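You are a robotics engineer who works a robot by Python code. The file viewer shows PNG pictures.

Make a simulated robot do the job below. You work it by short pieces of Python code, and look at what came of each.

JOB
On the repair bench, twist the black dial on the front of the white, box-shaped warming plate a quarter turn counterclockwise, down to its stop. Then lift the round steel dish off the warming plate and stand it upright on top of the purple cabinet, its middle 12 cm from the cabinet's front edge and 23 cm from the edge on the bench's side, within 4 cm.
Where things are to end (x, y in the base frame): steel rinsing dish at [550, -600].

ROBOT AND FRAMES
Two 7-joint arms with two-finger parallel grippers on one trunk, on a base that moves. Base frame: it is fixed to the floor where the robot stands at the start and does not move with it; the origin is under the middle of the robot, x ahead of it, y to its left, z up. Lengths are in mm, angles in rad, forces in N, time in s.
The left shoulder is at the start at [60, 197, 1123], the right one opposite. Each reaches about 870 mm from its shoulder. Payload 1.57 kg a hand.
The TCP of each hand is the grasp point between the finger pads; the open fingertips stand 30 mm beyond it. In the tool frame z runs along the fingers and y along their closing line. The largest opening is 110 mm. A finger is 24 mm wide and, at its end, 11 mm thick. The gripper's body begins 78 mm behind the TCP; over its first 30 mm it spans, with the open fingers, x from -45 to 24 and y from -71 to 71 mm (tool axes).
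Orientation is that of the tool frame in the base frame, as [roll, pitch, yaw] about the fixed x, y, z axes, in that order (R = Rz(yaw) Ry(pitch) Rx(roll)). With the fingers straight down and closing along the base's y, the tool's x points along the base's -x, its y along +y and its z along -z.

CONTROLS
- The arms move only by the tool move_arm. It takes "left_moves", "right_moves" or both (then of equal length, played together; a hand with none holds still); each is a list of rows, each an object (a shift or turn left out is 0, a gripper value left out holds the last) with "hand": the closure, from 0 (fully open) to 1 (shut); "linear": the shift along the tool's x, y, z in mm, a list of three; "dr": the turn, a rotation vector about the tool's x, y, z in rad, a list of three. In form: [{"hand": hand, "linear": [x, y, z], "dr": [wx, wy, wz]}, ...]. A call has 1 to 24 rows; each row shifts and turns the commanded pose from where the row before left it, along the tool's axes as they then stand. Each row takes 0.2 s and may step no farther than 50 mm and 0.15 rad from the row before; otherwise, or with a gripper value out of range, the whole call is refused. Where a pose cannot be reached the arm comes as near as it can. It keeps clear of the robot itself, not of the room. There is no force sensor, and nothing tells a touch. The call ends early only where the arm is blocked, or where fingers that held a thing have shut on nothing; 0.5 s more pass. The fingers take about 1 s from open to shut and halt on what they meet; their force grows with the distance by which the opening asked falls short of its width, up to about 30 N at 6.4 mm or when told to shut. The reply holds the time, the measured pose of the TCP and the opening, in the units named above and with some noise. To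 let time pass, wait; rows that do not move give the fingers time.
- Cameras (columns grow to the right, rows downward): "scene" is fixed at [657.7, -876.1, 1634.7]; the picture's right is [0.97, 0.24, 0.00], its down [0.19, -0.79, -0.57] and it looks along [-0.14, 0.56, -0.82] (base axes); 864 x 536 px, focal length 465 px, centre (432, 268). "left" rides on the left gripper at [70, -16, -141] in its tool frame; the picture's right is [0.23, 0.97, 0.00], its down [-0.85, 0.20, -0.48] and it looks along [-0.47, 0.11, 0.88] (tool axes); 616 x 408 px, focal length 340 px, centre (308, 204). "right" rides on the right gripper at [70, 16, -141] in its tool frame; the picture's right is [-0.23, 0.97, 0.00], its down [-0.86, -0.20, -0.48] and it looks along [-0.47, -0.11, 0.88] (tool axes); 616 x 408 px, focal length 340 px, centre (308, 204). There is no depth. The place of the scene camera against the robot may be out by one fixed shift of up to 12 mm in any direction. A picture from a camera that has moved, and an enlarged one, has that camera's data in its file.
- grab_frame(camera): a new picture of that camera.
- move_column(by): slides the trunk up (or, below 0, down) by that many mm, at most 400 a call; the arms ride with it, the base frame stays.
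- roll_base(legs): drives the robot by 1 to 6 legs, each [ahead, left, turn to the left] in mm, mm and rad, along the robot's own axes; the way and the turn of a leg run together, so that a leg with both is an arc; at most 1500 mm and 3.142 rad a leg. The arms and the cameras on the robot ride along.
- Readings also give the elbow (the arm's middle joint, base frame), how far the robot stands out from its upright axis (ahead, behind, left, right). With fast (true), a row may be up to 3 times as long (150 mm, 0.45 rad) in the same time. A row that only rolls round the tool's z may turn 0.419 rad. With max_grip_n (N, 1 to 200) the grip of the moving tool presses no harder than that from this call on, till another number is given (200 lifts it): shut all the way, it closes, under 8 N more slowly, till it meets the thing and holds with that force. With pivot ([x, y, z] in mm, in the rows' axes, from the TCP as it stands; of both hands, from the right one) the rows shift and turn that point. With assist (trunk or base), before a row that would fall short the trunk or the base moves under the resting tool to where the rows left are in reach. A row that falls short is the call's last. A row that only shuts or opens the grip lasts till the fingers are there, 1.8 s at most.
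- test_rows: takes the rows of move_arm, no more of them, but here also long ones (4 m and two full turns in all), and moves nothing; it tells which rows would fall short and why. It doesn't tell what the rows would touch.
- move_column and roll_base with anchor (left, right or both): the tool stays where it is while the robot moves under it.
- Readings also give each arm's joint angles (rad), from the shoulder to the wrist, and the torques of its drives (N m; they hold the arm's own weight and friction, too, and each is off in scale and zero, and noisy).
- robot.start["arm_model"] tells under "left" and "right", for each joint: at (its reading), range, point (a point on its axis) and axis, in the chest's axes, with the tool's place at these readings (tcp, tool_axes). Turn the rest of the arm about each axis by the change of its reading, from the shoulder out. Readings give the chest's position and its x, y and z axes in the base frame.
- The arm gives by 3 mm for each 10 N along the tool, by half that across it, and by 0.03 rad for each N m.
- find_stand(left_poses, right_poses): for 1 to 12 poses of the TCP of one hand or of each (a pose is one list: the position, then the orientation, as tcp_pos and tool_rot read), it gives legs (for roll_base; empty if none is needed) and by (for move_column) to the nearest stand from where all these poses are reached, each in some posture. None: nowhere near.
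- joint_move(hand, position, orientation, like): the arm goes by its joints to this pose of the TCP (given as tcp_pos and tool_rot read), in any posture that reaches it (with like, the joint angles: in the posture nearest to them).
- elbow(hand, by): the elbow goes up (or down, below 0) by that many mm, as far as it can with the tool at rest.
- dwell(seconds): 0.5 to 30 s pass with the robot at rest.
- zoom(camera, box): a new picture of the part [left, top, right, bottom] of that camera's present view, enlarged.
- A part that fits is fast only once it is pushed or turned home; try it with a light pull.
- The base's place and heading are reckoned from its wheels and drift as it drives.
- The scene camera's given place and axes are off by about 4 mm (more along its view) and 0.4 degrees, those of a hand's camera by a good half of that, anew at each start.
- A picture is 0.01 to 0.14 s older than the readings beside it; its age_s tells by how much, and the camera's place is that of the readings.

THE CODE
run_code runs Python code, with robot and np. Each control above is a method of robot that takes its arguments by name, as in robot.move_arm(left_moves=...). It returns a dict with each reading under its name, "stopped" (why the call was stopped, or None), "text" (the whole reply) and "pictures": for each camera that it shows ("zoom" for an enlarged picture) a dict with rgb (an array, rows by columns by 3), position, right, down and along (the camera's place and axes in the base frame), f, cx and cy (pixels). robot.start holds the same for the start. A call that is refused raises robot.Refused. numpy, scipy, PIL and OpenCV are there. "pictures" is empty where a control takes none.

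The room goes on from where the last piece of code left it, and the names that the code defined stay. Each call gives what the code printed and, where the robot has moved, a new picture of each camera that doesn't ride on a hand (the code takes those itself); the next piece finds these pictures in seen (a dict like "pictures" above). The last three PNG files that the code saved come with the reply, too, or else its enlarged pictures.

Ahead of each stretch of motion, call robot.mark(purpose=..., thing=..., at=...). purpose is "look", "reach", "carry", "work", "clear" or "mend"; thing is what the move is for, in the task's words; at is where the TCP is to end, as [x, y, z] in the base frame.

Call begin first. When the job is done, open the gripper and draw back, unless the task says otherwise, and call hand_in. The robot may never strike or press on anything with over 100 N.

Request:
begin()

```text
The code runs in /workdir/runs/start0.
time: 0.0
left_tcp_pos: [394.1, 398.6, 1077.8]
left_tool_rot: [3.141, -0.002, -3.141]
left_width: 110.0
left_joint angles: [0.562, 0.187, 0.021, 1.817, -0.003, 1.138, -0.541]
left_joint torques: [-0.39, -9.66, 1.39, -4.92, 0.09, 0.02, -0.19]
left_elbow: [140.3, 247.7, 1418.0]
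right_tcp_pos: [358.1, -273.1, 1013.2]
right_tool_rot: [-3.141, 0.001, -3.141]
right_width: 110.3
right_joint angles: [0.232, 0.038, -0.016, 2.238, 0.002, 0.866, -0.25]
right_joint torques: [-0.28, -6.79, 0.57, -5.08, -0.01, -0.1, 0.09]
right_elbow: [103.9, -207.0, 1432.9]
trunk travel left (down, up): [-618.0, 372.0]
robot x, y, heading: [-2.2, -1.9, -0.003]
stands out: [445.0, 290.0, 470.0, 343.0]
chest position: [1.1, -0.4, 1122.4]
chest axes: [[1.0, 0.0, -0.0015], [0.0, 1.0, -0.0004], [0.0015, 0.0004, 1.0]]
at 0 s; pictures: scene
```

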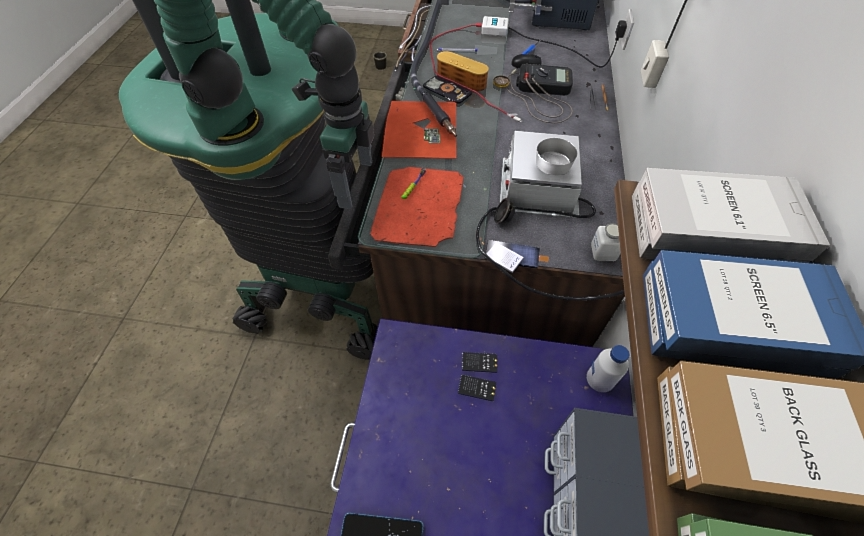

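```python
from PIL import Image
import json
def save(p,name):
    Image.fromarray(p['rgb']).save(name)
print(robot.start.keys())
print(robot.start['arm_model'])
z=robot.zoom(camera='scene',box=[470,110,620,240])
save(z['pictures']['zoom'],'z1.png')
print({k:v for k,v in z['pictures']['zoom'].items() if k!='rgb'})
l=robot.grab_frame(camera='left');r=robot.grab_frame(camera='right')
save(l['pictures']['left'],'l.png');save(r['pictures']['right'],'r.png')
print({k:v for k,v in r['pictures']['right'].items() if k!='rgb'})
print({k:v for k,v in l['pictures']['left'].items() if k!='rgb'})
```

```text
dict_keys(['stopped', 'text', 'time', 'left_tcp_pos', 'left_tool_rot', 'left_width', 'left_joint angles', 'left_joint torques', 'left_elbow', 'right_tcp_pos', 'right_tool_rot', 'right_width', 'right_joint angles', 'right_joint torques', 'right_elbow', 'trunk travel left (down, up)', 'robot x, y, heading', 'stands out', 'chest position', 'chest axes', 'pictures', 'arm_model'])
{'left': {'at': [0.562, 0.18658, 0.02025, 1.81654, -0.00384, 1.13813, -0.54053], 'range': [[-2.25147, 2.25147], [-0.31416, 2.70526], [-2.56563, 2.56563], [0.03491, 2.56563], [-2.86234, 2.86234], [-2.00713, 2.00713], [-3.00197, 3.00197]], 'point': [[58.5, 196.8, -98.9], [58.3, 196.8, 1.1], [72.8, 205.9, 92.7], [136.5, 245.3, 299.9], [226.3, 299.3, 290.8], [390.2, 397.6, 203.0], [390.4, 397.7, 133.0]], 'axis': [[-0.0015, -0.0004, 1.0], [-0.5329, 0.8462, -0.0005], [-0.1555, -0.0984, -0.9829], [-0.516, 0.8566, -0.0042], [-0.7792, -0.4673, 0.4176], [-0.5146, 0.8574, -0.0007], [-0.002, -0.0004, 1.0]], 'slides': [False, False, False, False, False, False, False], 'tcp': [390.7, 397.7, -40.0], 'tool_axes': [[-1.0, 0.0001, -0.002], [0.0001, 1.0, 0.0004], [0.002, 0.0004, -1.0]]}, 'right': {'at': [0.23195, 0.03752, -0.01606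, 2.23716, 0.00157, 0.86638, -0.24906], 'range': [[-2.25147, 2.25147], [-0.31416, 2.70526], [-2.56563, 2.56563], [0.03491, 2.56563], [-2.86234, 2.86234], [-2.00713, 2.00713], [-3.00197, 3.00197]], 'point': [[58.5, -197.6, -99.0], [58.3, -197.6, 1.0], [61.6, -198.5, 94.1], [103.6, -209.1, 310.1], [199.1, -233.3, 273.2], [354.7, -272.7, 137.3], [354.9, -272.6, 67.3]], 'axis': [[0.0015, 0.0004, -1.0], [0.2299, 0.9732, 0.0007], [0.0351, -0.009, 0.9993], [0.2454, 0.9694, 0.0001], [0.7399, -0.1872, -0.6462], [0.2465, 0.9691, 0.0014], [0.0021, 0.0009, -1.0]], 'slides': [False, False, False, False, False, False, False], 'tcp': [355.2, -272.5, -105.7], 'tool_axes': [[-1.0, 0.0, -0.0021], [0.0, 1.0, 0.0009], [0.0021, 0.0009, -1.0]]}}
{'position': array([ 657.7, -876.1, 1634.7]), 'right': array([0.9714, 0.2375, 0.    ]), 'down': array([ 0.1943, -0.7949, -0.5747]), 'along': array([-0.1365,  0.5583, -0.8184]), 'f': 1915.9, 'cx': -33.9, 'cy': 651.4, 'age_s': 0.09}
{'position': array([ 287.6, -254.9, 1153.3]), 'right': array([ 2.281e-01,  9.736e-01, -8.000e-04]), 'down': array([ 0.8557, -0.2002,  0.4772]), 'along': array([ 0.4644, -0.1095, -0.8788]), 'f': 340.3, 'cx': 308.0, 'cy': 204.0, 'age_s': 0.021}
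{'position': array([ 325.6,  381.8, 1219.7]), 'right': array([-0.2265,  0.974 ,  0.0011]), 'down': array([0.8566, 0.1986, 0.4761]), 'along': array([ 0.4636,  0.1088, -0.8793]), 'f': 340.3, 'cx': 308.0, 'cy': 204.0, 'age_s': 0.016}
at 0 s; pictures: z1.png, l.png, r.png
```

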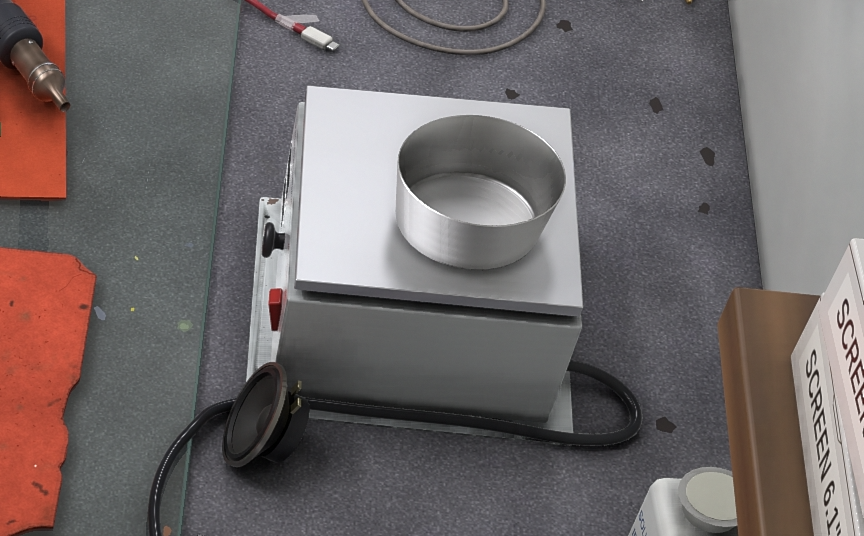

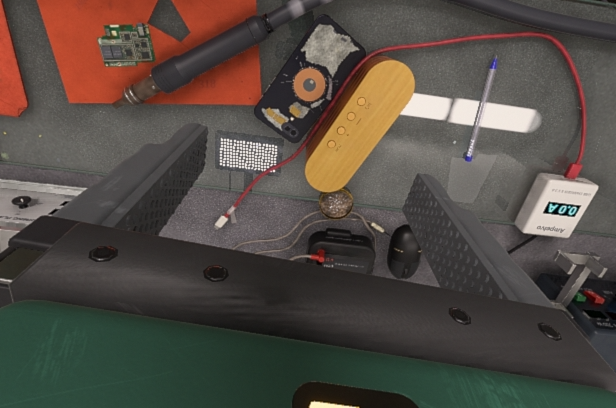

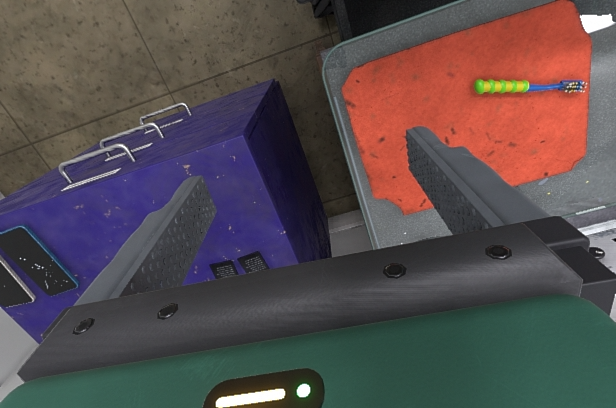

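```python
from scipy.spatial.transform import Rotation as Rot
def ray(p,u,v):
    d=np.array(p['along'])+np.array(p['right'])*(u-p['cx'])/p['f']+np.array(p['down'])*(v-p['cy'])/p['f']
    return np.array(p['position'],float),d/np.linalg.norm(d)
def onz(p,u,v,z):
    o,d=ray(p,u,v);return o+d*(z-o[2])/d[2]
def proj(p,X):
    q=np.array(X,float)-p['position'];w=q@p['along']
    return np.array([p['cx']+p['f']*(q@p['right'])/w,p['cy']+p['f']*(q@p['down'])/w]).T
def tri(*obs):
    A=np.zeros((3,3));b=np.zeros(3);rs=[]
    for p,u,v in obs:
        o,d=ray(p,u,v);M=np.eye(3)-np.outer(d,d);A+=M;b+=M@o;rs.append((o,M))
    X=np.linalg.solve(A,b)
    return X.round(1),[round(float(np.linalg.norm(M@(X-o))),1) for o,M in rs]
def zm(cam,box,name=None):
    p=robot.zoom(camera=cam,box=box)['pictures']['zoom']
    if name: save(p,name)
    return p
S0=robot.start['pictures']['scene'];L0=l['pictures']['left'];R0=r['pictures']['right'];Z1=z['pictures']['zoom']
ZL=zm('left',[0,150,130,260],'a.png')
ZR=zm('right',[516,190,616,290],'b.png')
ZS=zm('scene',[485,140,545,220],'c.png')
```

```text
at 0 s; pictures: a.png, b.png, c.png
```

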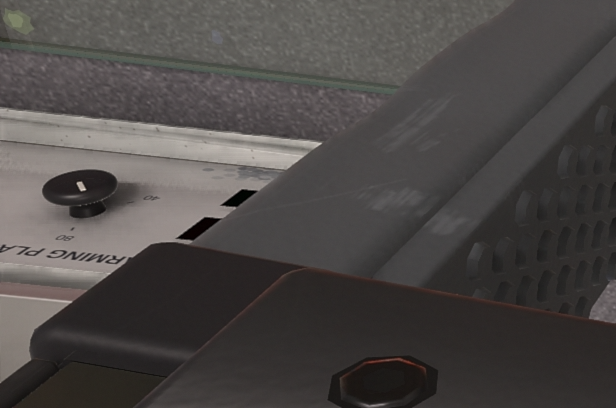

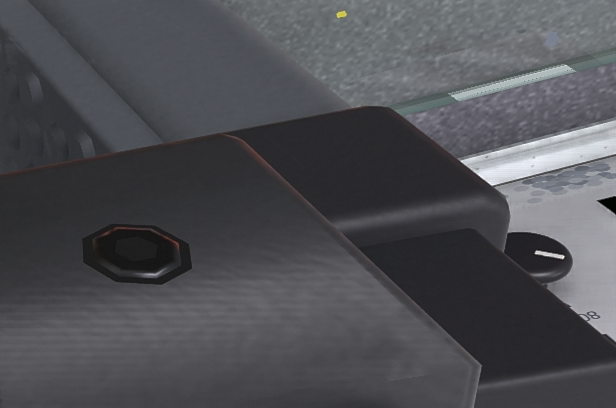

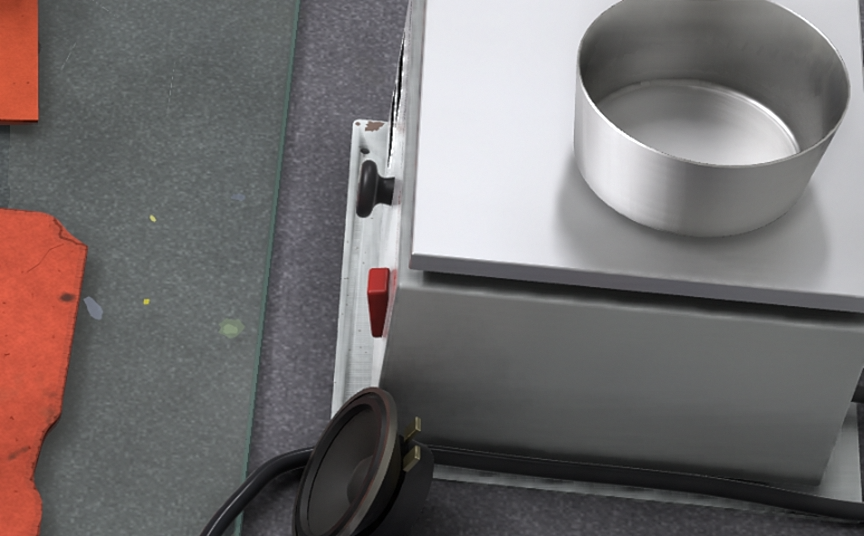

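```python
print('dial',tri((ZL,80,188),(ZR,536,257),(ZS,366,189)))
print('dial LR',tri((ZL,80,188),(ZR,536,257)))
print('mark ends',tri((ZL,79,182),(ZR,535,253)),tri((ZL,84,191),(ZR,564,257)))
print('blue spot',tri((ZL,217,41),(ZR,552,39),(ZS,93,307)))
print('green spot',tri((ZL,16,22),(ZS,230,328)))
print('yellow spot',tri((ZR,341,15),(ZS,147,301)))
print('cab corner',tri((S0,380,320),(R0,244,136)))
print('mat corner',tri((S0,372,236),(R0,343,88)))
print('brush',tri((S0,403,197),(R0,476,87)))
A=zm('scene',[320,290,660,536],'a.png')
B=zm('scene',[330,100,630,310],'b.png')
C=zm('scene',[525,128,590,182],'c.png')
```

```text
dial (array([628.7,  44.5, 800.6]), [2.4, 1.0, 1.5])
dial LR (array([629.8,  44.8, 800.2]), [1.6, 1.6])
mark ends (array([627.9,  44.4, 799.9]), [1.2, 1.2]) (array([627.6,  49.6, 804.6]), [1.6, 1.6])
blue spot (array([561.5,  53.9, 748.4]), [27.8, 22.6, 47.0])
green spot (array([ 5.877e+02, -7.000e-01,  7.603e+02]), [1.9, 1.9])
yellow spot (array([551.7,   3. , 760.9]), [1.0, 1.0])
cab corner (array([ 412.7, -384.7,  658.2]), [2.7, 2.7])
mat corner (array([ 356.6, -234.9,  779.1]), [1.9, 1.9])
brush (array([390.6, -94.8, 775.4]), [0.8, 0.8])
at 0 s; pictures: a.png, b.png, c.png
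```

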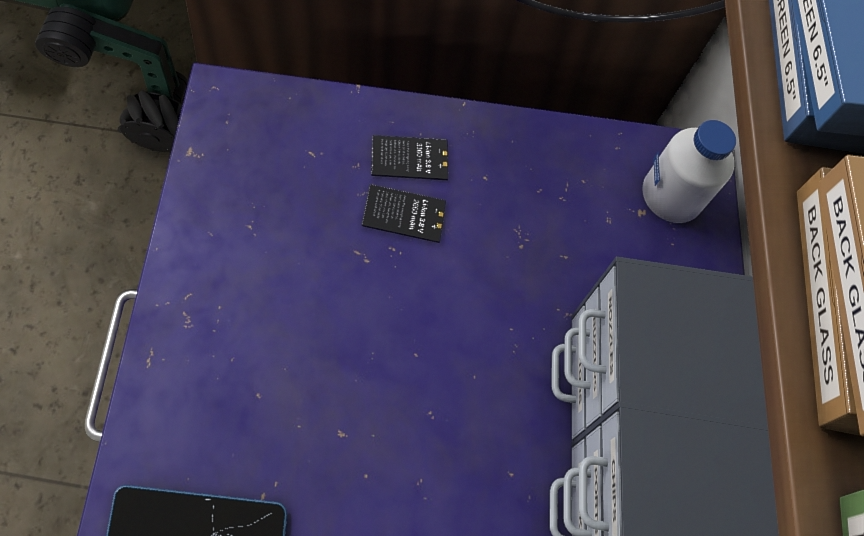

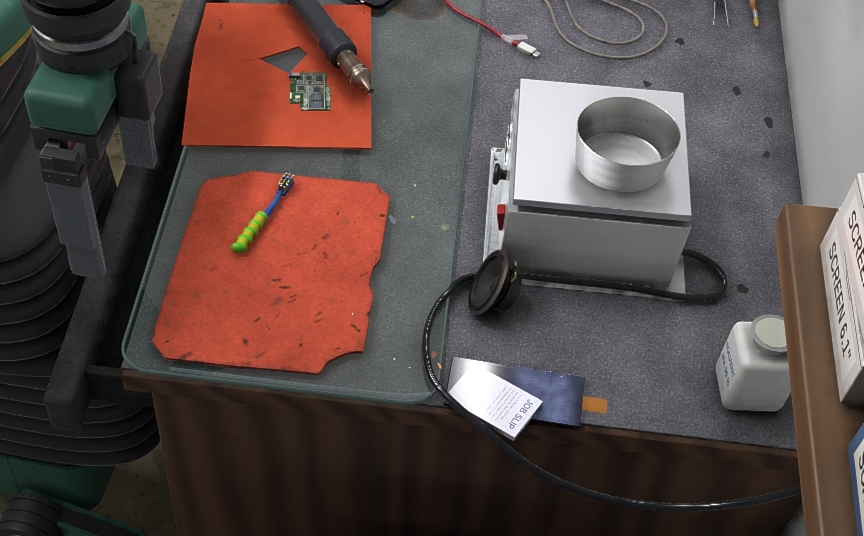

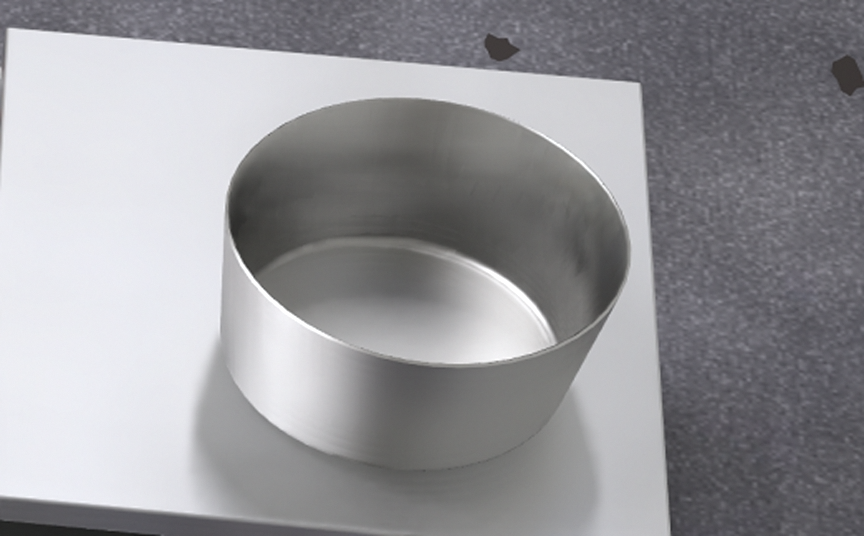

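```python
np.set_printoptions(precision=3,suppress=True)
for zz in (850,860,870,880):
    c=[onz(Z1,*uv,zz) for uv in [(307,86),(571,108),(582,307),(296,281)]]
    print(zz,np.array(c).round(1).tolist())
print('base plate',[onz(Z1,*uv,760).round(1) for uv in [(260,198),(247,375),(574,443),(310,418)]])
print('box bottom',onz(Z1,548,421,760),onz(Z1,548,421,765))
print('speaker',onz(Z1,265,440,770),onz(Z1,255,415,785),onz(Z1,275,363,810))
print('switch',[onz(ZS,378,300,zz) for zz in (790,800,810,820)])
print('glass edge',onz(Z1,238,0,760),onz(Z1,186,530,760))
for zz in (650,658,665):
    print('cab',zz,[onz(A,*uv,zz).round(1) for uv in [(194,63),(78,535),(680,127)]])
print('bench',[onz(B,*uv,755).round(1) for uv in [(124,372),(795,449)]])
print('rail',[onz(B,*uv,755).round(1) for uv in [(50,400),(190,5)]])
A2=zm('right',[150,50,350,290],'a.png')
B2=zm('right',[0,170,260,340],'b.png')
C2=zm('left',[0,175,60,235],'c.png')
```

```text
850 [[632.3, 134.0, 850.0], [795.5, 152.1, 850.0], [812.3, -22.9, 850.0], [650.2, -40.8, 850.0]]
860 [[632.6, 121.1, 860.0], [793.7, 139.0, 860.0], [810.3, -33.7, 860.0], [650.3, -51.5, 860.0]]
870 [[633.0, 108.2, 870.0], [792.0, 125.9, 870.0], [808.3, -44.6, 870.0], [650.4, -62.1, 870.0]]
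880 [[633.3, 95.4, 880.0], [790.2, 112.7, 880.0], [806.3, -55.5, 880.0], [650.4, -72.8, 880.0]]
base plate [array([614.8, 127.4, 760. ]), array([631.4, -34.3, 760. ]), array([832. , -42.8, 760. ]), array([674.3, -60.6, 760. ])]
box bottom [815.493 -28.556 760.   ] [814.591 -33.401 765.   ]
speaker [650.381 -93.778 770.   ] [641.79  -89.255 785.   ] [647.413 -69.026 810.   ]
switch [array([640.42 ,  -3.653, 790.   ]), array([640.625, -13.982, 800.   ]), array([640.829, -24.31 , 810.   ]), array([641.034, -34.639, 820.   ])]
glass edge [566.857 334.529 760.   ] [ 615.957 -164.774  760.   ]
cab 650 [array([ 409.3, -378.9,  650. ]), array([ 449.5, -835.6,  650. ]), array([ 932.7, -330.1,  650. ])]
cab 658 [array([ 411.4, -382.9,  658. ]), array([ 451.2, -835.9,  658. ]), array([ 930.4, -334.6,  658. ])]
cab 665 [array([ 413.1, -386.4,  665. ]), array([ 452.7, -836.2,  665. ]), array([ 928.5, -338.4,  665. ])]
bench [array([ 326.5, -254.1,  755. ]), array([ 938.6, -194.2,  755. ])]
rail [array([ 270.8, -301.3,  755. ]), array([221.7, 298.3, 755. ])]
at 0 s; pictures: a.png, b.png, c.png
```

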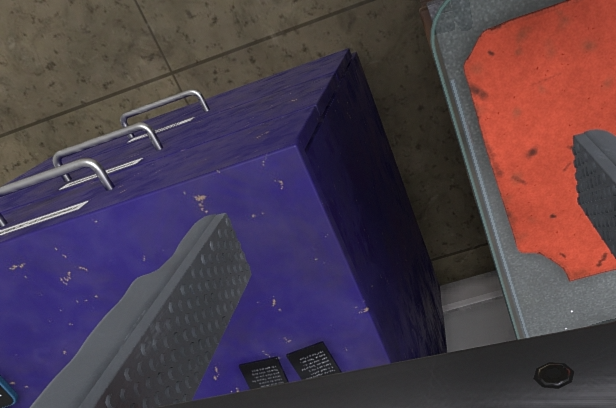

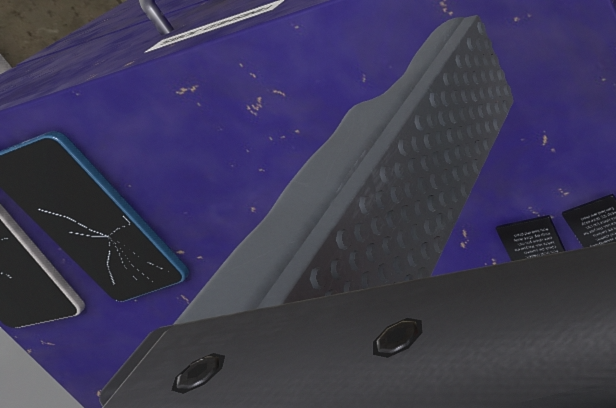

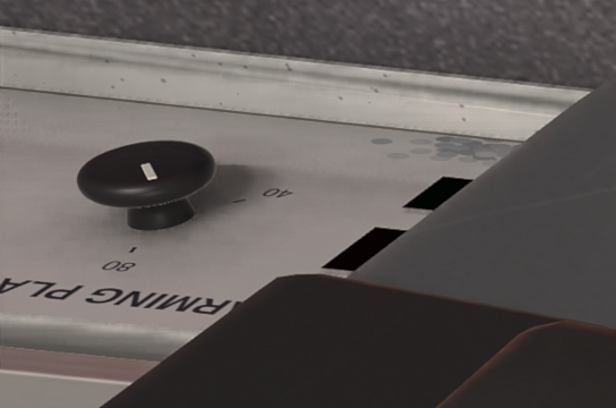

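```python
def onplane(p,u,v,P,n):
    o,d=ray(p,u,v);n=np.array(n,float);return o+d*((np.array(P)-o)@n)/(d@n)
def RM(rpy): return Rot.from_euler('xyz',rpy).as_matrix()
st=robot.start
Rr=RM(st['right_tool_rot']);Pr=np.array(st['right_tcp_pos'])
# finger outline
for uv in [(478,16),(513,98),(432,277),(283,303),(400,130)]:
    X=onplane(B2,*uv,Pr-55*Rr[:,1],Rr[:,1]);print(uv,(Rr.T@(X-Pr)).round(1))
for zz in (850,860,865,870,880):
    print(zz,onz(C2,0,369,zz).round(1),onz(C2,105,381,zz).round(1))
h=0.105;a=np.array([np.cos(h),np.sin(h),0]);s=np.array([-np.sin(h),np.cos(h),0]);up=np.array([0,0,1.])
D=np.array([628.7,44.5,800.6])
print(ZS['f'],C2['f'])
for uv in [(356,189),(368,189),(379,189),(395,190)]:
    X=onplane(ZS,*uv,D,s);print(uv,(X-D)@a,X[2])
print('dia',57/ZS['f']*((D-ZS['position'])@ZS['along']))
for uv in [(77,182),(216,165)]:
    X=onplane(C2,*uv,D,a);print(uv,(X-D)@s,X[2])
print('cab',tri((A,194,63),(A2,297,146)),tri((A,189,153),(A2,201,201)),tri((A,372,135),(A2,322,341)),tri((A,370,185),(B2,548,215)),tri((A,362,227),(B2,497,226)),tri((A,150,357),(B2,187,91)))
F=zm('right',[390,110,520,240],'a.png')
G=zm('scene',[315,110,385,215],'b.png')
```

```text
(478, 16) [ 11.2 -55.   29.4]
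(513, 98) [-11.2 -55.   29.8]
(432, 277) [-12.4 -55.  -32. ]
(283, 303) [ 11.  -55.  -62.2]
(400, 130) [ 11.2 -55.  -20.1]
850 [646.   50.2 850. ] [644.4  69.  850. ]
860 [637.3  59.1 860. ] [635.7  77.5 860. ]
865 [633.   63.6 865. ] [631.4  81.7 865. ]
870 [628.6  68.1 870. ] [627.1  85.9 870. ]
880 [620.   77.1 880. ] [618.5  94.4 880. ]
3113.3 2314.1
(356, 189) -5.190416835695504 799.5490093841336
(368, 189) -0.6459369603614319 800.1145374106068
(379, 189) 3.514432924230885 800.6322656952016
(395, 190) 9.625279025609792 800.8793508838625
dia 21.980453036970413
(77, 182) -6.460067069988094 810.2722542185784
(216, 165) 12.262201082694041 798.5513992552104
cab (array([ 413. , -383.8,  661. ]), [1.1, 1.1]) (array([ 440.8, -485.7,  662.4]), [2.2, 2.2]) (array([ 617.9, -423. ,  663.4]), [0.1, 0.1]) (array([ 626.9, -476.6,  662.2]), [0.2, 0.2]) (array([ 628.6, -519.8,  660.1]), [0.7, 0.7]) (array([ 465.8, -686.4,  662.4]), [1.3, 1.3])
at 0 s; pictures: a.png, b.png
```

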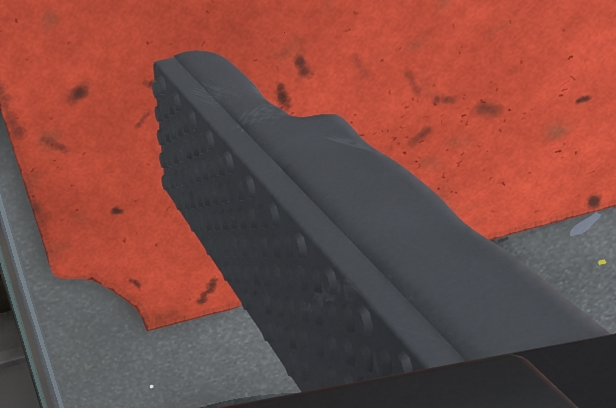

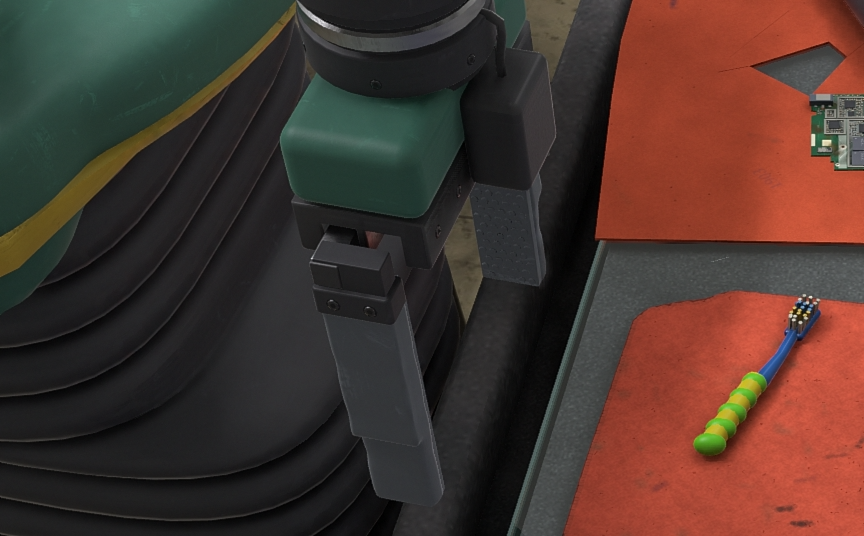

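```python
from scipy.optimize import least_squares
def circ(P):
    P=np.array(P)[:,:2];M=np.c_[2*P,np.ones(len(P))];q=np.linalg.lstsq(M,(P**2).sum(1),rcond=None)[0]
    r=np.sqrt(q[2]+q[0]**2+q[1]**2);return q[:2].round(1),round(r,1),round(np.std(np.linalg.norm(P-q[:2],axis=1)),2)
rim=[(226,210),(400,97),(631,255),(455,367),(300,325),(560,347),(300,117),(540,132),(245,270),(600,185)]
for zz in (890,895,900,905,910): print(zz,circ([onz(C,*uv,zz) for uv in rim]))
bot=[(221,345),(250,402),(300,441),(360,464),(420,470),(480,461),(530,438)]
print(circ([onz(C,*uv,858) for uv in bot]))
for nm,uv in dict(head=(146,174),stembase=(160,215),tick80=(132,250),tick40=(239,201)).items():
    X=onplane(C2,*uv,D,s);Y=onplane(C2,*uv,D,up);print(nm,'vert plane',((X-D)@a).round(1),X[2].round(1),'horiz plane',((Y-D)@a).round(1),((Y-D)@s).round(1))
c0=onz(A,194,63,662);e1=onz(A,680,127,662)-c0;e2=onz(A,78,535,662)-c0
e1/=np.linalg.norm(e1);e2/=np.linalg.norm(e2);print(c0,e1,e2,c0+120*e1+230*e2)
X=onplane(ZS,378,300,D+10*a,a);print('switch',X,(X-D)@s)
G=zm('scene',[270,20,400,215],'a.png')
G2=zm('scene',[560,120,864,536],'b.png')
```

```text
890 (array([741.6,  32.5]), np.float64(47.9), np.float64(0.38))
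895 (array([741. ,  26.4]), np.float64(47.6), np.float64(0.38))
900 (array([740.4,  20.3]), np.float64(47.3), np.float64(0.38))
905 (array([739.9,  14.2]), np.float64(46.9), np.float64(0.38))
910 (array([739.3,   8.1]), np.float64(46.6), np.float64(0.37))
(array([740.9,  25.4]), np.float64(41.7), np.float64(0.16))
head vert plane 2.1 801.5 horiz plane 2.6 -0.8
stembase vert plane 11.9 801.2 horiz plane 12.2 -0.5
tick80 vert plane 15.1 810.1 horiz plane 21.6 -8.6
tick40 vert plane 19.7 780.9 horiz plane 6.8 16.5
[ 412.372 -384.913  662.   ] [0.996 0.093 0.   ] [ 0.088 -0.996  0.   ] [ 551.995 -602.905  662.   ]
switch [639.631  36.193 751.421] -9.407004035768542
at 0 s; pictures: a.png, b.png
```

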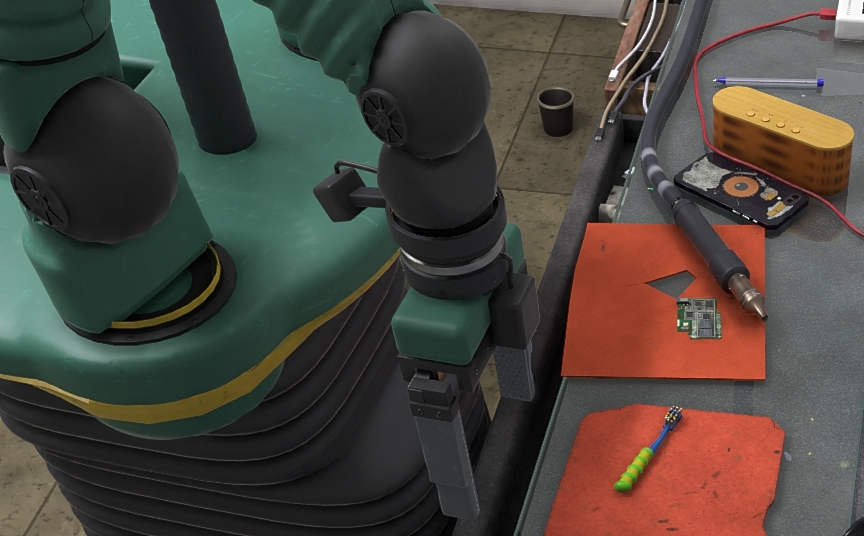

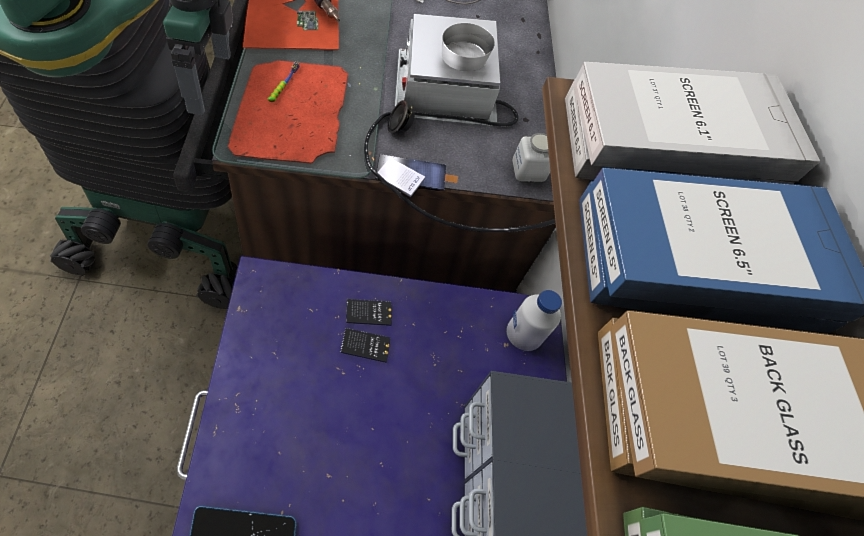

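```python
for zz in (758,762,766,770):
    print('lip',zz,[((onz(p,*uv,zz)-D)@a).round(1) for p,uv in [(C2,(0,28)),(C2,(590,89)),(ZR,(470,157)),(ZR,(616,118)),(ZS,(353,121)),(ZS,(333,418))]])
last=robot.start
def cur(): return np.array(last['right_tcp_pos'],float),RM(last['right_tool_rot'])
def rpy(R): return Rot.from_matrix(R).as_euler('xyz')
def rows_from(poses,P,R,hands=None):
    rows=[]
    for i,(P1,R1) in enumerate(poses):
        row={'linear':(R.T@(P1-P)).tolist(),'dr':Rot.from_matrix(R.T@R1).as_rotvec().tolist()}
        if hands is not None and hands[i] is not None: row['hand']=float(hands[i])
        rows.append(row);P,R=P1,R1
    return rows
def slerp(R0,R1,t): return R0@Rot.from_rotvec(Rot.from_matrix(R0.T@R1).as_rotvec()*t).as_matrix()
def bez(pts,t):
    pts=[np.array(p,float) for p in pts]
    while len(pts)>1: pts=[p*(1-t)+q*t for p,q in zip(pts,pts[1:])]
    return pts[0]
def ease(n,ramp=0.25):
    t=(np.arange(n)+.5)/n;v=np.minimum(1,np.minimum(t,1-t)/ramp);v=np.sin(v*np.pi/2);return np.cumsum(v)/v.sum()
def sample(fn,step=42,rot=0.13,nmin=3,ramp=0.25):
    T=np.linspace(0,1,401);Q=[fn(t) for t in T]
    c=np.r_[0,np.cumsum([max(np.linalg.norm(q[0]-p[0])/step,Rot.from_matrix(p[1].T@q[1]).magnitude()/rot,1e-9) for p,q in zip(Q,Q[1:])])]
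    n=nmin
    while np.diff(np.r_[0,ease(n,ramp)]).max()*c[-1]>1: n+=1
    ts=np.interp(ease(n,ramp)*c[-1],c,T);return [fn(t) for t in ts],ts
def ss(t,t0,t1):
    x=np.clip((t-t0)/(t1-t0),0,1);return x*x*(3-2*x)
def go(rows,**k):
    global last
    last=robot.move_arm(right_moves=rows,**k)
    for key in ['stopped','time','right_tcp_pos','right_tool_rot','right_width','right_joint angles','right_joint torques','right_elbow','chest position']: print(key,last[key])
    return last
def tilt(yaw,th):
    aa=np.array([np.cos(yaw),np.sin(yaw),0]);y=np.array([-np.sin(yaw),np.cos(yaw),0]);zt=aa*np.cos(th)-up*np.sin(th)
    return np.c_[np.cross(y,zt),y,zt]
TH=np.radians(40);CT=np.array([-4.,0,24.])
def dialpose(phi,back=0,Dc=None):
    Dc=D if Dc is None else Dc
    R=Rot.from_rotvec(-a*np.radians(phi)).as_matrix()@tilt(h,TH)
    return Dc-R@CT-back*R[:,2],R
P,R=cur()
Rd=tilt(0.2,np.radians(52));Rp=tilt(-0.6,np.radians(52))
poses=[dialpose(-45,45),dialpose(-45)]+[dialpose(p) for p in (-20,0,25,50)]+[dialpose(50,50),(np.array([620,20,950.]),Rd),(np.array([741,25,896.]),Rd),(np.array([720,0,970.]),Rd),(np.array([580,-550,900.]),Rp),(np.array([552,-603,702.]),Rp)]
print(robot.test_rows(right_moves=rows_from(poses,P,R))['text'])
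print(dialpose(-45,45))
```

```text
lip 758 [np.float64(-3.7), np.float64(-4.2), np.float64(-9.0), np.float64(-9.5), np.float64(-5.2), np.float64(-4.9)]
lip 762 [np.float64(-5.9), np.float64(-6.5), np.float64(-12.6), np.float64(-13.1), np.float64(-5.5), np.float64(-5.2)]
lip 766 [np.float64(-8.2), np.float64(-8.8), np.float64(-16.3), np.float64(-16.8), np.float64(-5.8), np.float64(-5.5)]
lip 770 [np.float64(-10.5), np.float64(-11.0), np.float64(-19.9), np.float64(-20.4), np.float64(-6.0), np.float64(-5.8)]
every row is in reach
(array([576.637,   9.656, 829.795]), array([[-0.696, -0.074,  0.714],
       [ 0.471,  0.703,  0.532],
       [-0.542,  0.707, -0.455]]))
at 0 s; pictures: scene
```

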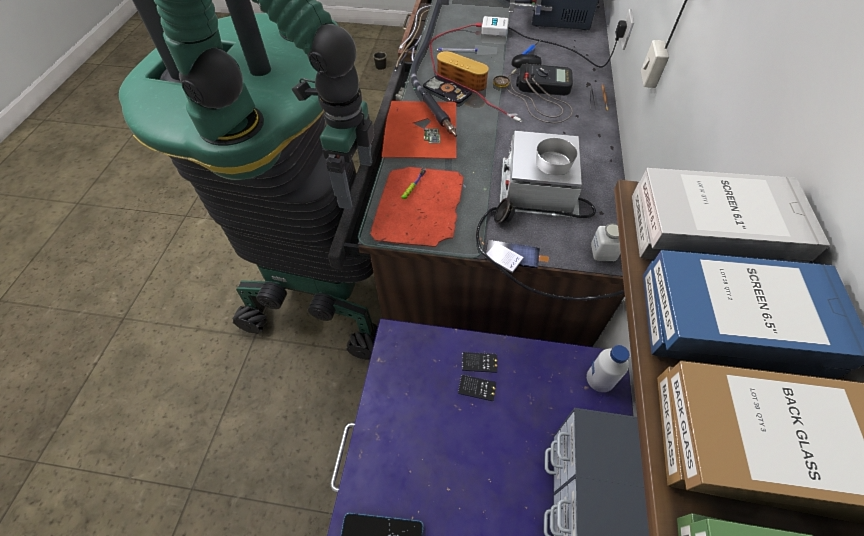

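```python
P,R=cur();P1,R1=dialpose(-45,45)
fn=lambda t:(bez([P,P+[70,70,-20],P1-110*R1[:,2],P1],t),slerp(R,R1,min(1,t/0.9)))
poses,ts=sample(fn)
rows=rows_from(poses,P,R,[0.67*ss(t,0.1,0.8) for t in ts])
print(len(rows),robot.test_rows(right_moves=rows)['text'])
robot.mark(purpose='reach',thing='black dial',at=dialpose(-45)[0].round().tolist())
go(rows);print(P1,rpy(R1))
R1p=robot.grab_frame(camera='right')['pictures']['right'];save(R1p,'a.png')
u,v=proj(R1p,D);print(u,v)
ZR1=zm('right',[int(u-60),int(v-40),int(u+60),int(v+40)],'b.png')
ZS1=zm('scene',[440,140,550,220],'c.png')
```

```text
13 every row is in reach
stopped None
time 3.9
right_tcp_pos [575.2, 9.4, 834.8]
right_tool_rot [2.146, 0.574, 2.548]
right_width 36.5
right_joint angles [0.016, 1.059, 0.253, 2.019, 2.7, 0.929, -2.414]
right_joint torques [0.07, -13.94, 3.01, -1.71, -0.15, 1.21, 0.08]
right_elbow [347.5, -195.8, 1247.3]
chest position [2.0, 0.2, 1122.0]
[576.637   9.656 829.795] [2.142 0.572 2.546]
306.7217929502131 152.8727681268362
at 4 s; pictures: scene, a.png, b.png, c.png
```

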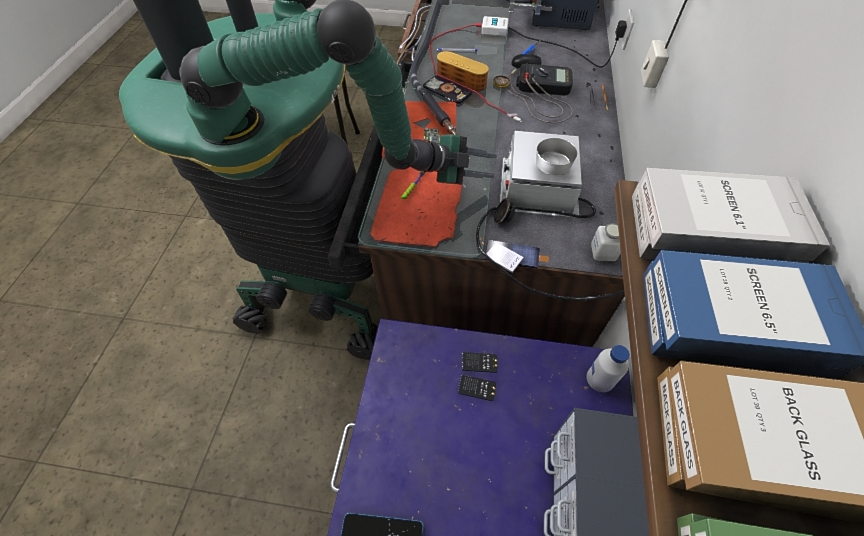

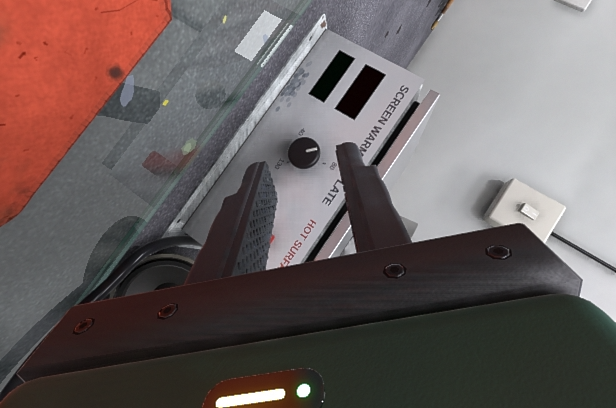

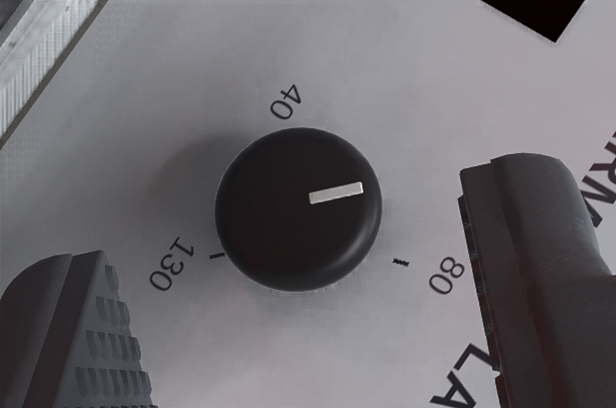

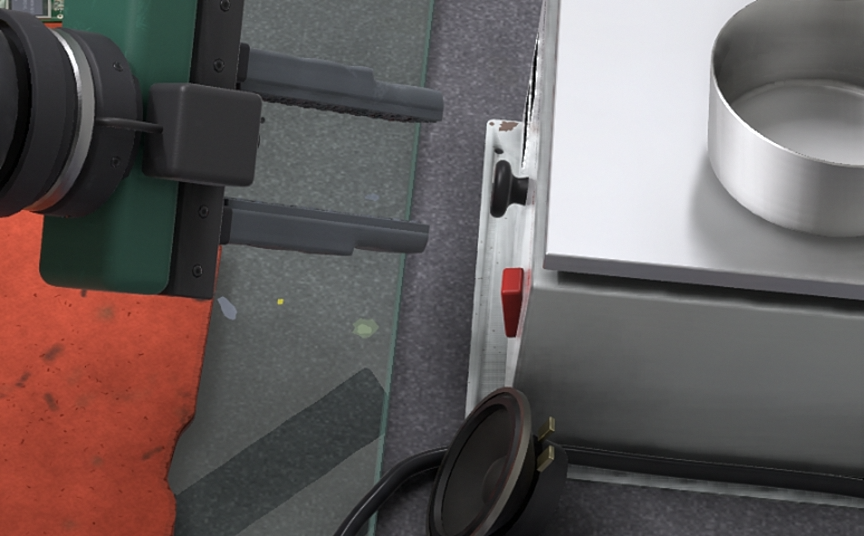

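```python
g=robot.grab_frame(camera='right');print(g.keys());print(g['text'])
P,R=cur();w=last['right_width']/2
for nm,q in dict(pp=[11.2,w,29.6],pm=[11.2,-w,29.6],mp=[-11.2,w,29.6],mm=[-11.2,-w,29.6]).items():
    X=P+R@np.array(q);print(nm,X,proj(ZR1,X),proj(ZS1,X),(X-D)@a)
print(tri((ZR1,298,209),(ZS1,501,189)))
print(tri((ZR1,298,209),(ZR,536,257)))
print('mark',tri((ZR1,310,199),(ZR,535,253)),tri((ZR1,362,188),(ZR,564,257)))
m0=onplane(ZR1,310,199,D-4*a,a);m1=onplane(ZR1,362,188,D-4*a,a);print('mark angle',np.degrees(np.arctan2((m1-m0)@s,(m1-m0)[2])))
print('panel 80',tri((ZR1,447,276),(C2,119,266)),'40',tri((ZR1,286,102),(C2,277,193)),'tick',tri((ZR1,401,262),(C2,132,250)))
print('dia',166/ZR1['f']*((D-ZR1['position'])@ZR1['along']))
ZS2=zm('scene',[480,148,525,193],'a.png')
```

```text
dict_keys(['stopped', 'text', 'taken', 'pictures'])
taken
pp [587.205  43.239 828.056] [486.046 185.759] [404.281 118.382] -41.39904161520663
pm [589.883  17.477 802.337] [142.089 261.749] [392.988 215.953] -41.43496053660017
mp [602.797  32.718 840.219] [523.629 378.739] [444.155 118.754] -26.995259159489006
mm [605.476   6.956 814.501] [197.558 446.715] [432.475 217.819] -27.031178080882555
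(array([627.7,  43.5, 800. ]), [0.6, 0.6])
(array([627.6,  43.6, 800. ]), [0.6, 0.6])
mark (array([626.2,  44.3, 800.2]), [0.5, 0.5]) (array([624.9,  48.8, 805.4]), [0.4, 0.4])
mark angle 44.55006681440232
panel 80 (array([641.5,  50.1, 817.9]), [0.7, 0.7]) 40 (array([640.5,  58.8, 785. ]), [0.8, 0.8]) tick (array([641.7,  48.3, 811.7]), [0.9, 0.9])
dia 21.386083383268037
at 4 s; pictures: a.png
```

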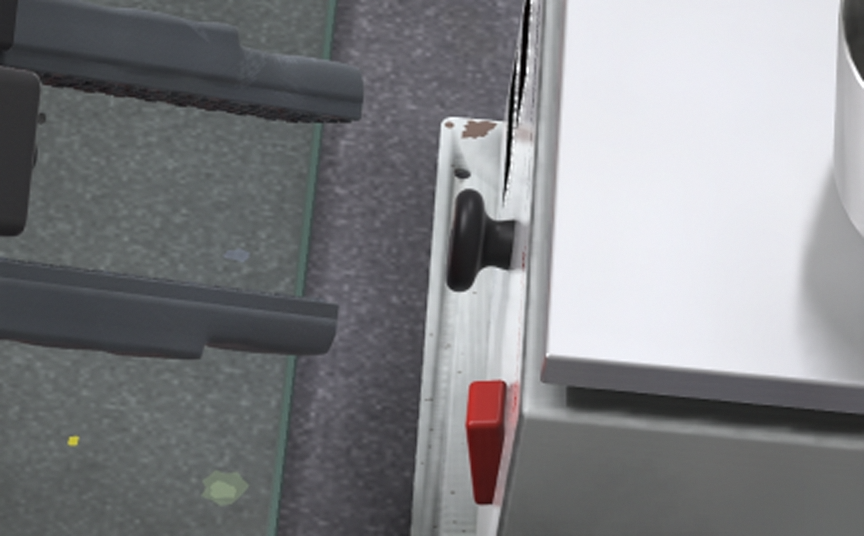

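```python
print(R.T@(ZR1['position']-P),R.T@ZR1['along'],R.T@ZR1['right'])
print(Rr.T@(B2['position']-Pr),Rr.T@B2['along'],Rr.T@B2['right'])
print(Rr.T@(F['position']-Pr),Rr.T@F['along'])
for p,q,uv in [(B2,[11.2,-55.7,29.6],(478,16)),(B2,[-11.2,-55.7,29.6],(513,98)),(F,[11.2,55.7,29.6],(155,62)),(F,[-11.2,55.7,29.6],(163,183))]:
    print(proj(p,Pr+Rr@np.array(q)),uv,p['f'])
ps=[robot.grab_frame(camera='right')['pictures']['right'] for i in range(6)]
for p in ps: print(R.T@(p['position']-P),R.T@p['along'])
ZR2=zm('right',[240,115,380,215],'a.png')
print(R.T@(ZR2['position']-P))
for q in ([11.2,w,29.6],[11.2,-w,29.6],[-11.2,-w,29.6]): print(proj(ZR2,P+R@np.array(q)))
```

```text
[  72.555   14.551 -140.196] [-0.464 -0.106  0.88 ] [-0.226  0.974 -0.002]
[  70.349   18.159 -140.181] [-0.463 -0.109  0.879] [-0.229  0.973  0.   ]
[  70.349   18.159 -140.181] [-0.463 -0.109  0.879]
[475.315  16.112] (478, 16) 806.3
[510.01   98.906] (513, 98) 806.3
[156.892  61.331] (155, 62) 1068.0
[169.184 186.507] (163, 183) 1068.0
[  72.555   14.551 -140.196] [-0.464 -0.106  0.88 ]
[  72.555   14.551 -140.196] [-0.464 -0.106  0.88 ]
[  72.555   14.551 -140.196] [-0.464 -0.106  0.88 ]
[  72.555   14.551 -140.196] [-0.464 -0.106  0.88 ]
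[  72.555   14.551 -140.196] [-0.464 -0.106  0.88 ]
[  72.555   14.551 -140.196] [-0.464 -0.106  0.88 ]
[  72.555   14.551 -140.196]
[434.079 136.344]
[158.909 197.137]
[203.285 345.112]
at 4 s; pictures: a.png
```

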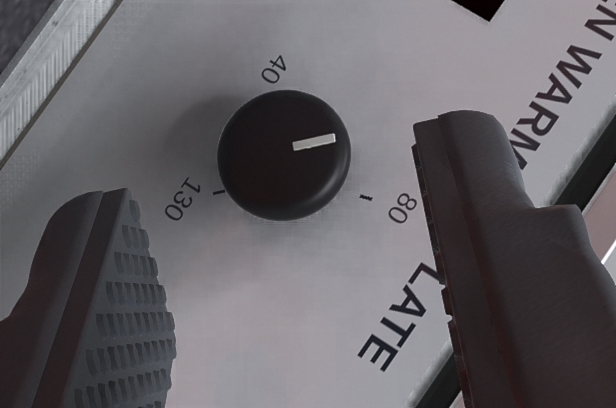

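```python
CAMP=Rr.T@(R0['position']-Pr);CAMR=Rr.T@np.c_[R0['right'],R0['down'],R0['along']]
def campose(p=None):
    p=p or robot.grab_frame(camera='right')['pictures']['right']
    R=Rot.from_matrix(np.c_[p['right'],p['down'],p['along']]@CAMR.T).as_matrix();return p['position']-R@CAMP,R
Pc,Rc=campose();print(Pc,rpy(Rc))
for q in ([11.2,w+.7,29.6],[11.2,-w-.7,29.6],[-11.2,w+.7,29.6],[-11.2,-w-.7,29.6]): print(proj(ZR2,Pc+Rc@np.array(q)),proj(ZS1,Pc+Rc@np.array(q)))
t=robot.test_rows(right_moves=[{'linear':[0,0,10]}]);print({k:v for k,v in t.items() if k!='pictures'})
```

```text
[573.947   8.239 831.444] [2.144 0.576 2.549]
[412.824 124.36 ] [399.672 124.63 ]
[126.834 188.337] [388.335 225.737]
[444.585 279.989] [439.415 124.953]
[173.441 337.119] [427.683 227.606]
{'stopped': None, 'text': 'every row is in reach', 'every row is in reach': ''}
at 4 s; pictures: scene
```

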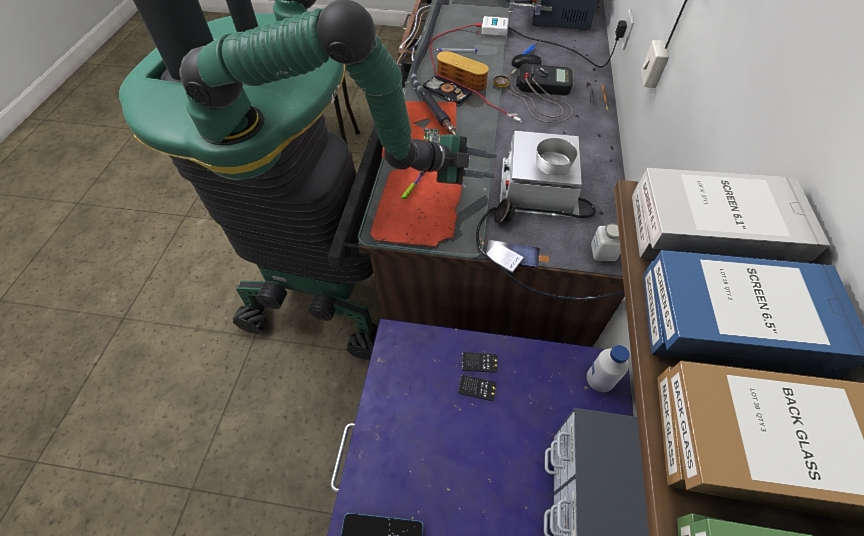

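```python
D=np.array([627.7,43.5,800.0])
P,R=campose();P1,R1=dialpose(-45)
poses,ts=sample(lambda t:(P+(P1-P)*t,slerp(R,R1,t)),step=13)
go(rows_from(poses,P,R))
Pc,Rc=campose();print(Pc,P1,'dial in tool',Rc.T@(D-Pc))
ZR3=zm('right',[240,130,380,230],'a.png');ZS3=zm('scene',[470,145,530,195],'b.png')
```

```text
stopped None
time 5.3
right_tcp_pos [608.8, 35.2, 809.0]
right_tool_rot [2.139, 0.567, 2.539]
right_width 36.4
right_joint angles [-0.04, 1.171, 0.255, 1.819, 2.717, 0.852, -2.384]
right_joint torques [-0.6, -15.18, 3.56, -4.01, 0.0, 1.42, 0.15]
right_elbow [359.5, -175.8, 1212.6]
chest position [1.8, 0.1, 1122.0]
[609.815  33.181 807.494] [607.775  32.61  808.742] dial in tool [-3.408  0.651 21.691]
at 5 s; pictures: scene, a.png, b.png
```

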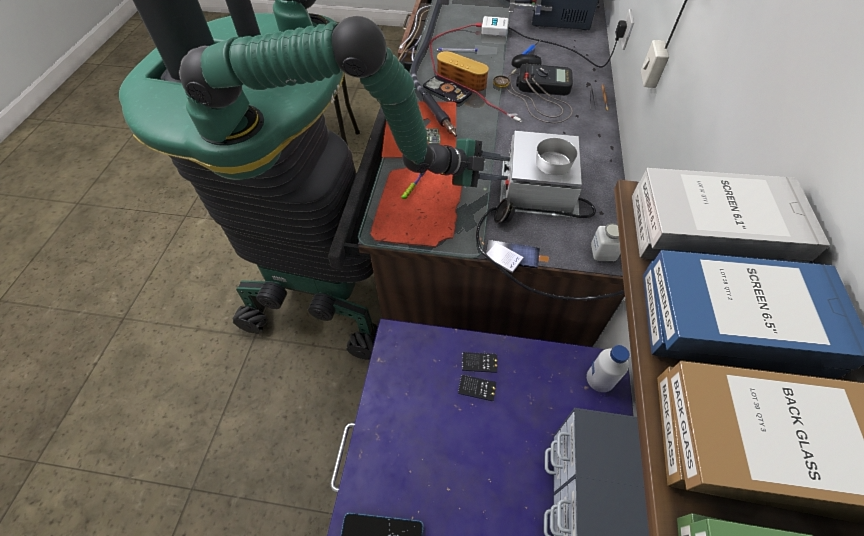

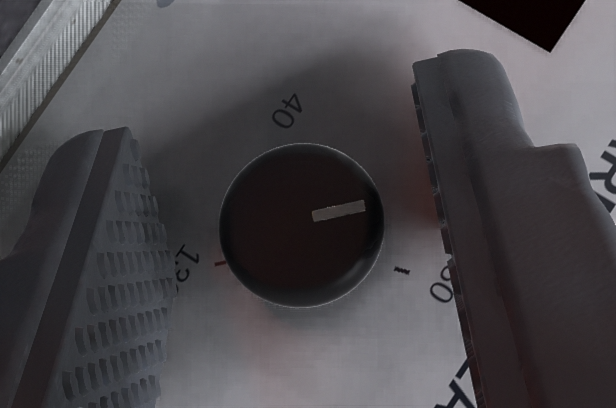

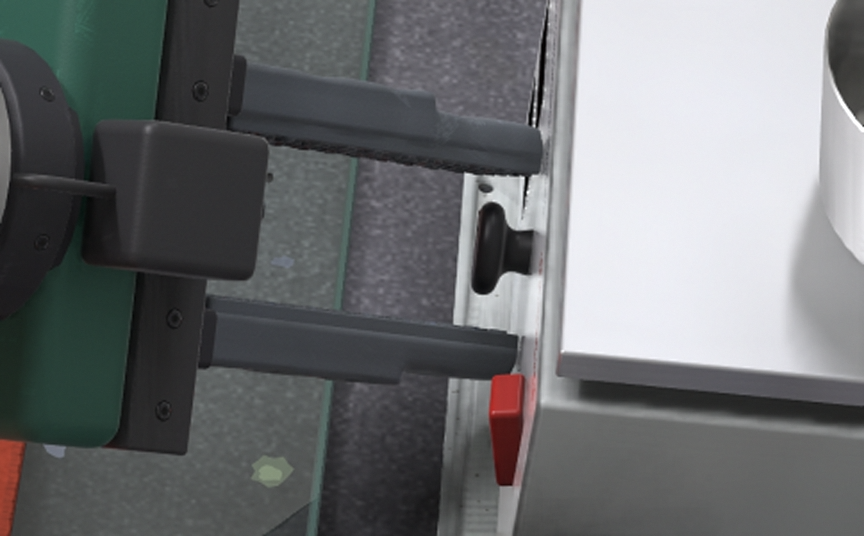

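```python
corner=Pc+Rc@np.array([-11.2,0,29.6])
for ext in (9.6,10.5,11.5):
    X=onplane(ZR3,302,225,corner-ext*a,a);print(ext,X,Rc.T@(X-Pc))
print(tri((ZR3,302,225),(ZR1,298,209)))
print(165/ZR3['f']*((D-ZR3['position'])@ZR3['along']))
print('axis in tool',Rc.T@a)
# panel heading from the top edge and the foot line in the hand picture
e=onz(R1p,328,28,760)-onz(R1p,188,226,760);print(np.arctan2(-e[0],e[1]))
e=onz(Z1,307,86,856)-onz(Z1,296,281,856);print(np.arctan2(-e[0],e[1]))
```

```text
9.6 [629.159  43.58  800.267] [-4.524  0.796 22.66 ]
10.5 [628.275  43.381 800.504] [-4.135  0.886 21.813]
11.5 [627.293  43.16  800.767] [-3.702  0.987 20.872]
(array([622.1,  41.7, 801.8]), [0.5, 0.5])
21.203397191213547
axis in tool [-0.639  0.005  0.769]
0.12309412803191355
0.10177625097636929
at 5 s; pictures: none, as the robot has not moved
```

```python
at_=Rc.T@a
robot.mark(purpose='work',thing='black dial',at=dialpose(50)[0].round().tolist())
go([{'linear':(-1.3*at_+[0,0.8,0]).tolist(),'hand':0.72},{'hand':1.0}],max_grip_n=15)
Pc,Rc=campose();print(Pc)
ZR4=zm('right',[240,130,380,230],'a.png');ZS4=zm('scene',[470,145,530,195],'b.png')
```

```text
stopped None
time 6.4
right_tcp_pos [608.7, 35.7, 809.3]
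right_tool_rot [2.139, 0.568, 2.542]
right_width 21.5
right_joint angles [-0.042, 1.168, 0.255, 1.824, 2.719, 0.852, -2.384]
right_joint torques [-0.81, -15.21, 3.8, -2.88, -0.26, 1.32, 0.13]
right_elbow [357.6, -173.0, 1212.4]
chest position [3.9, 0.3, 1121.4]
[608.39   33.209 808.145]
at 6 s; pictures: scene, a.png, b.png
```

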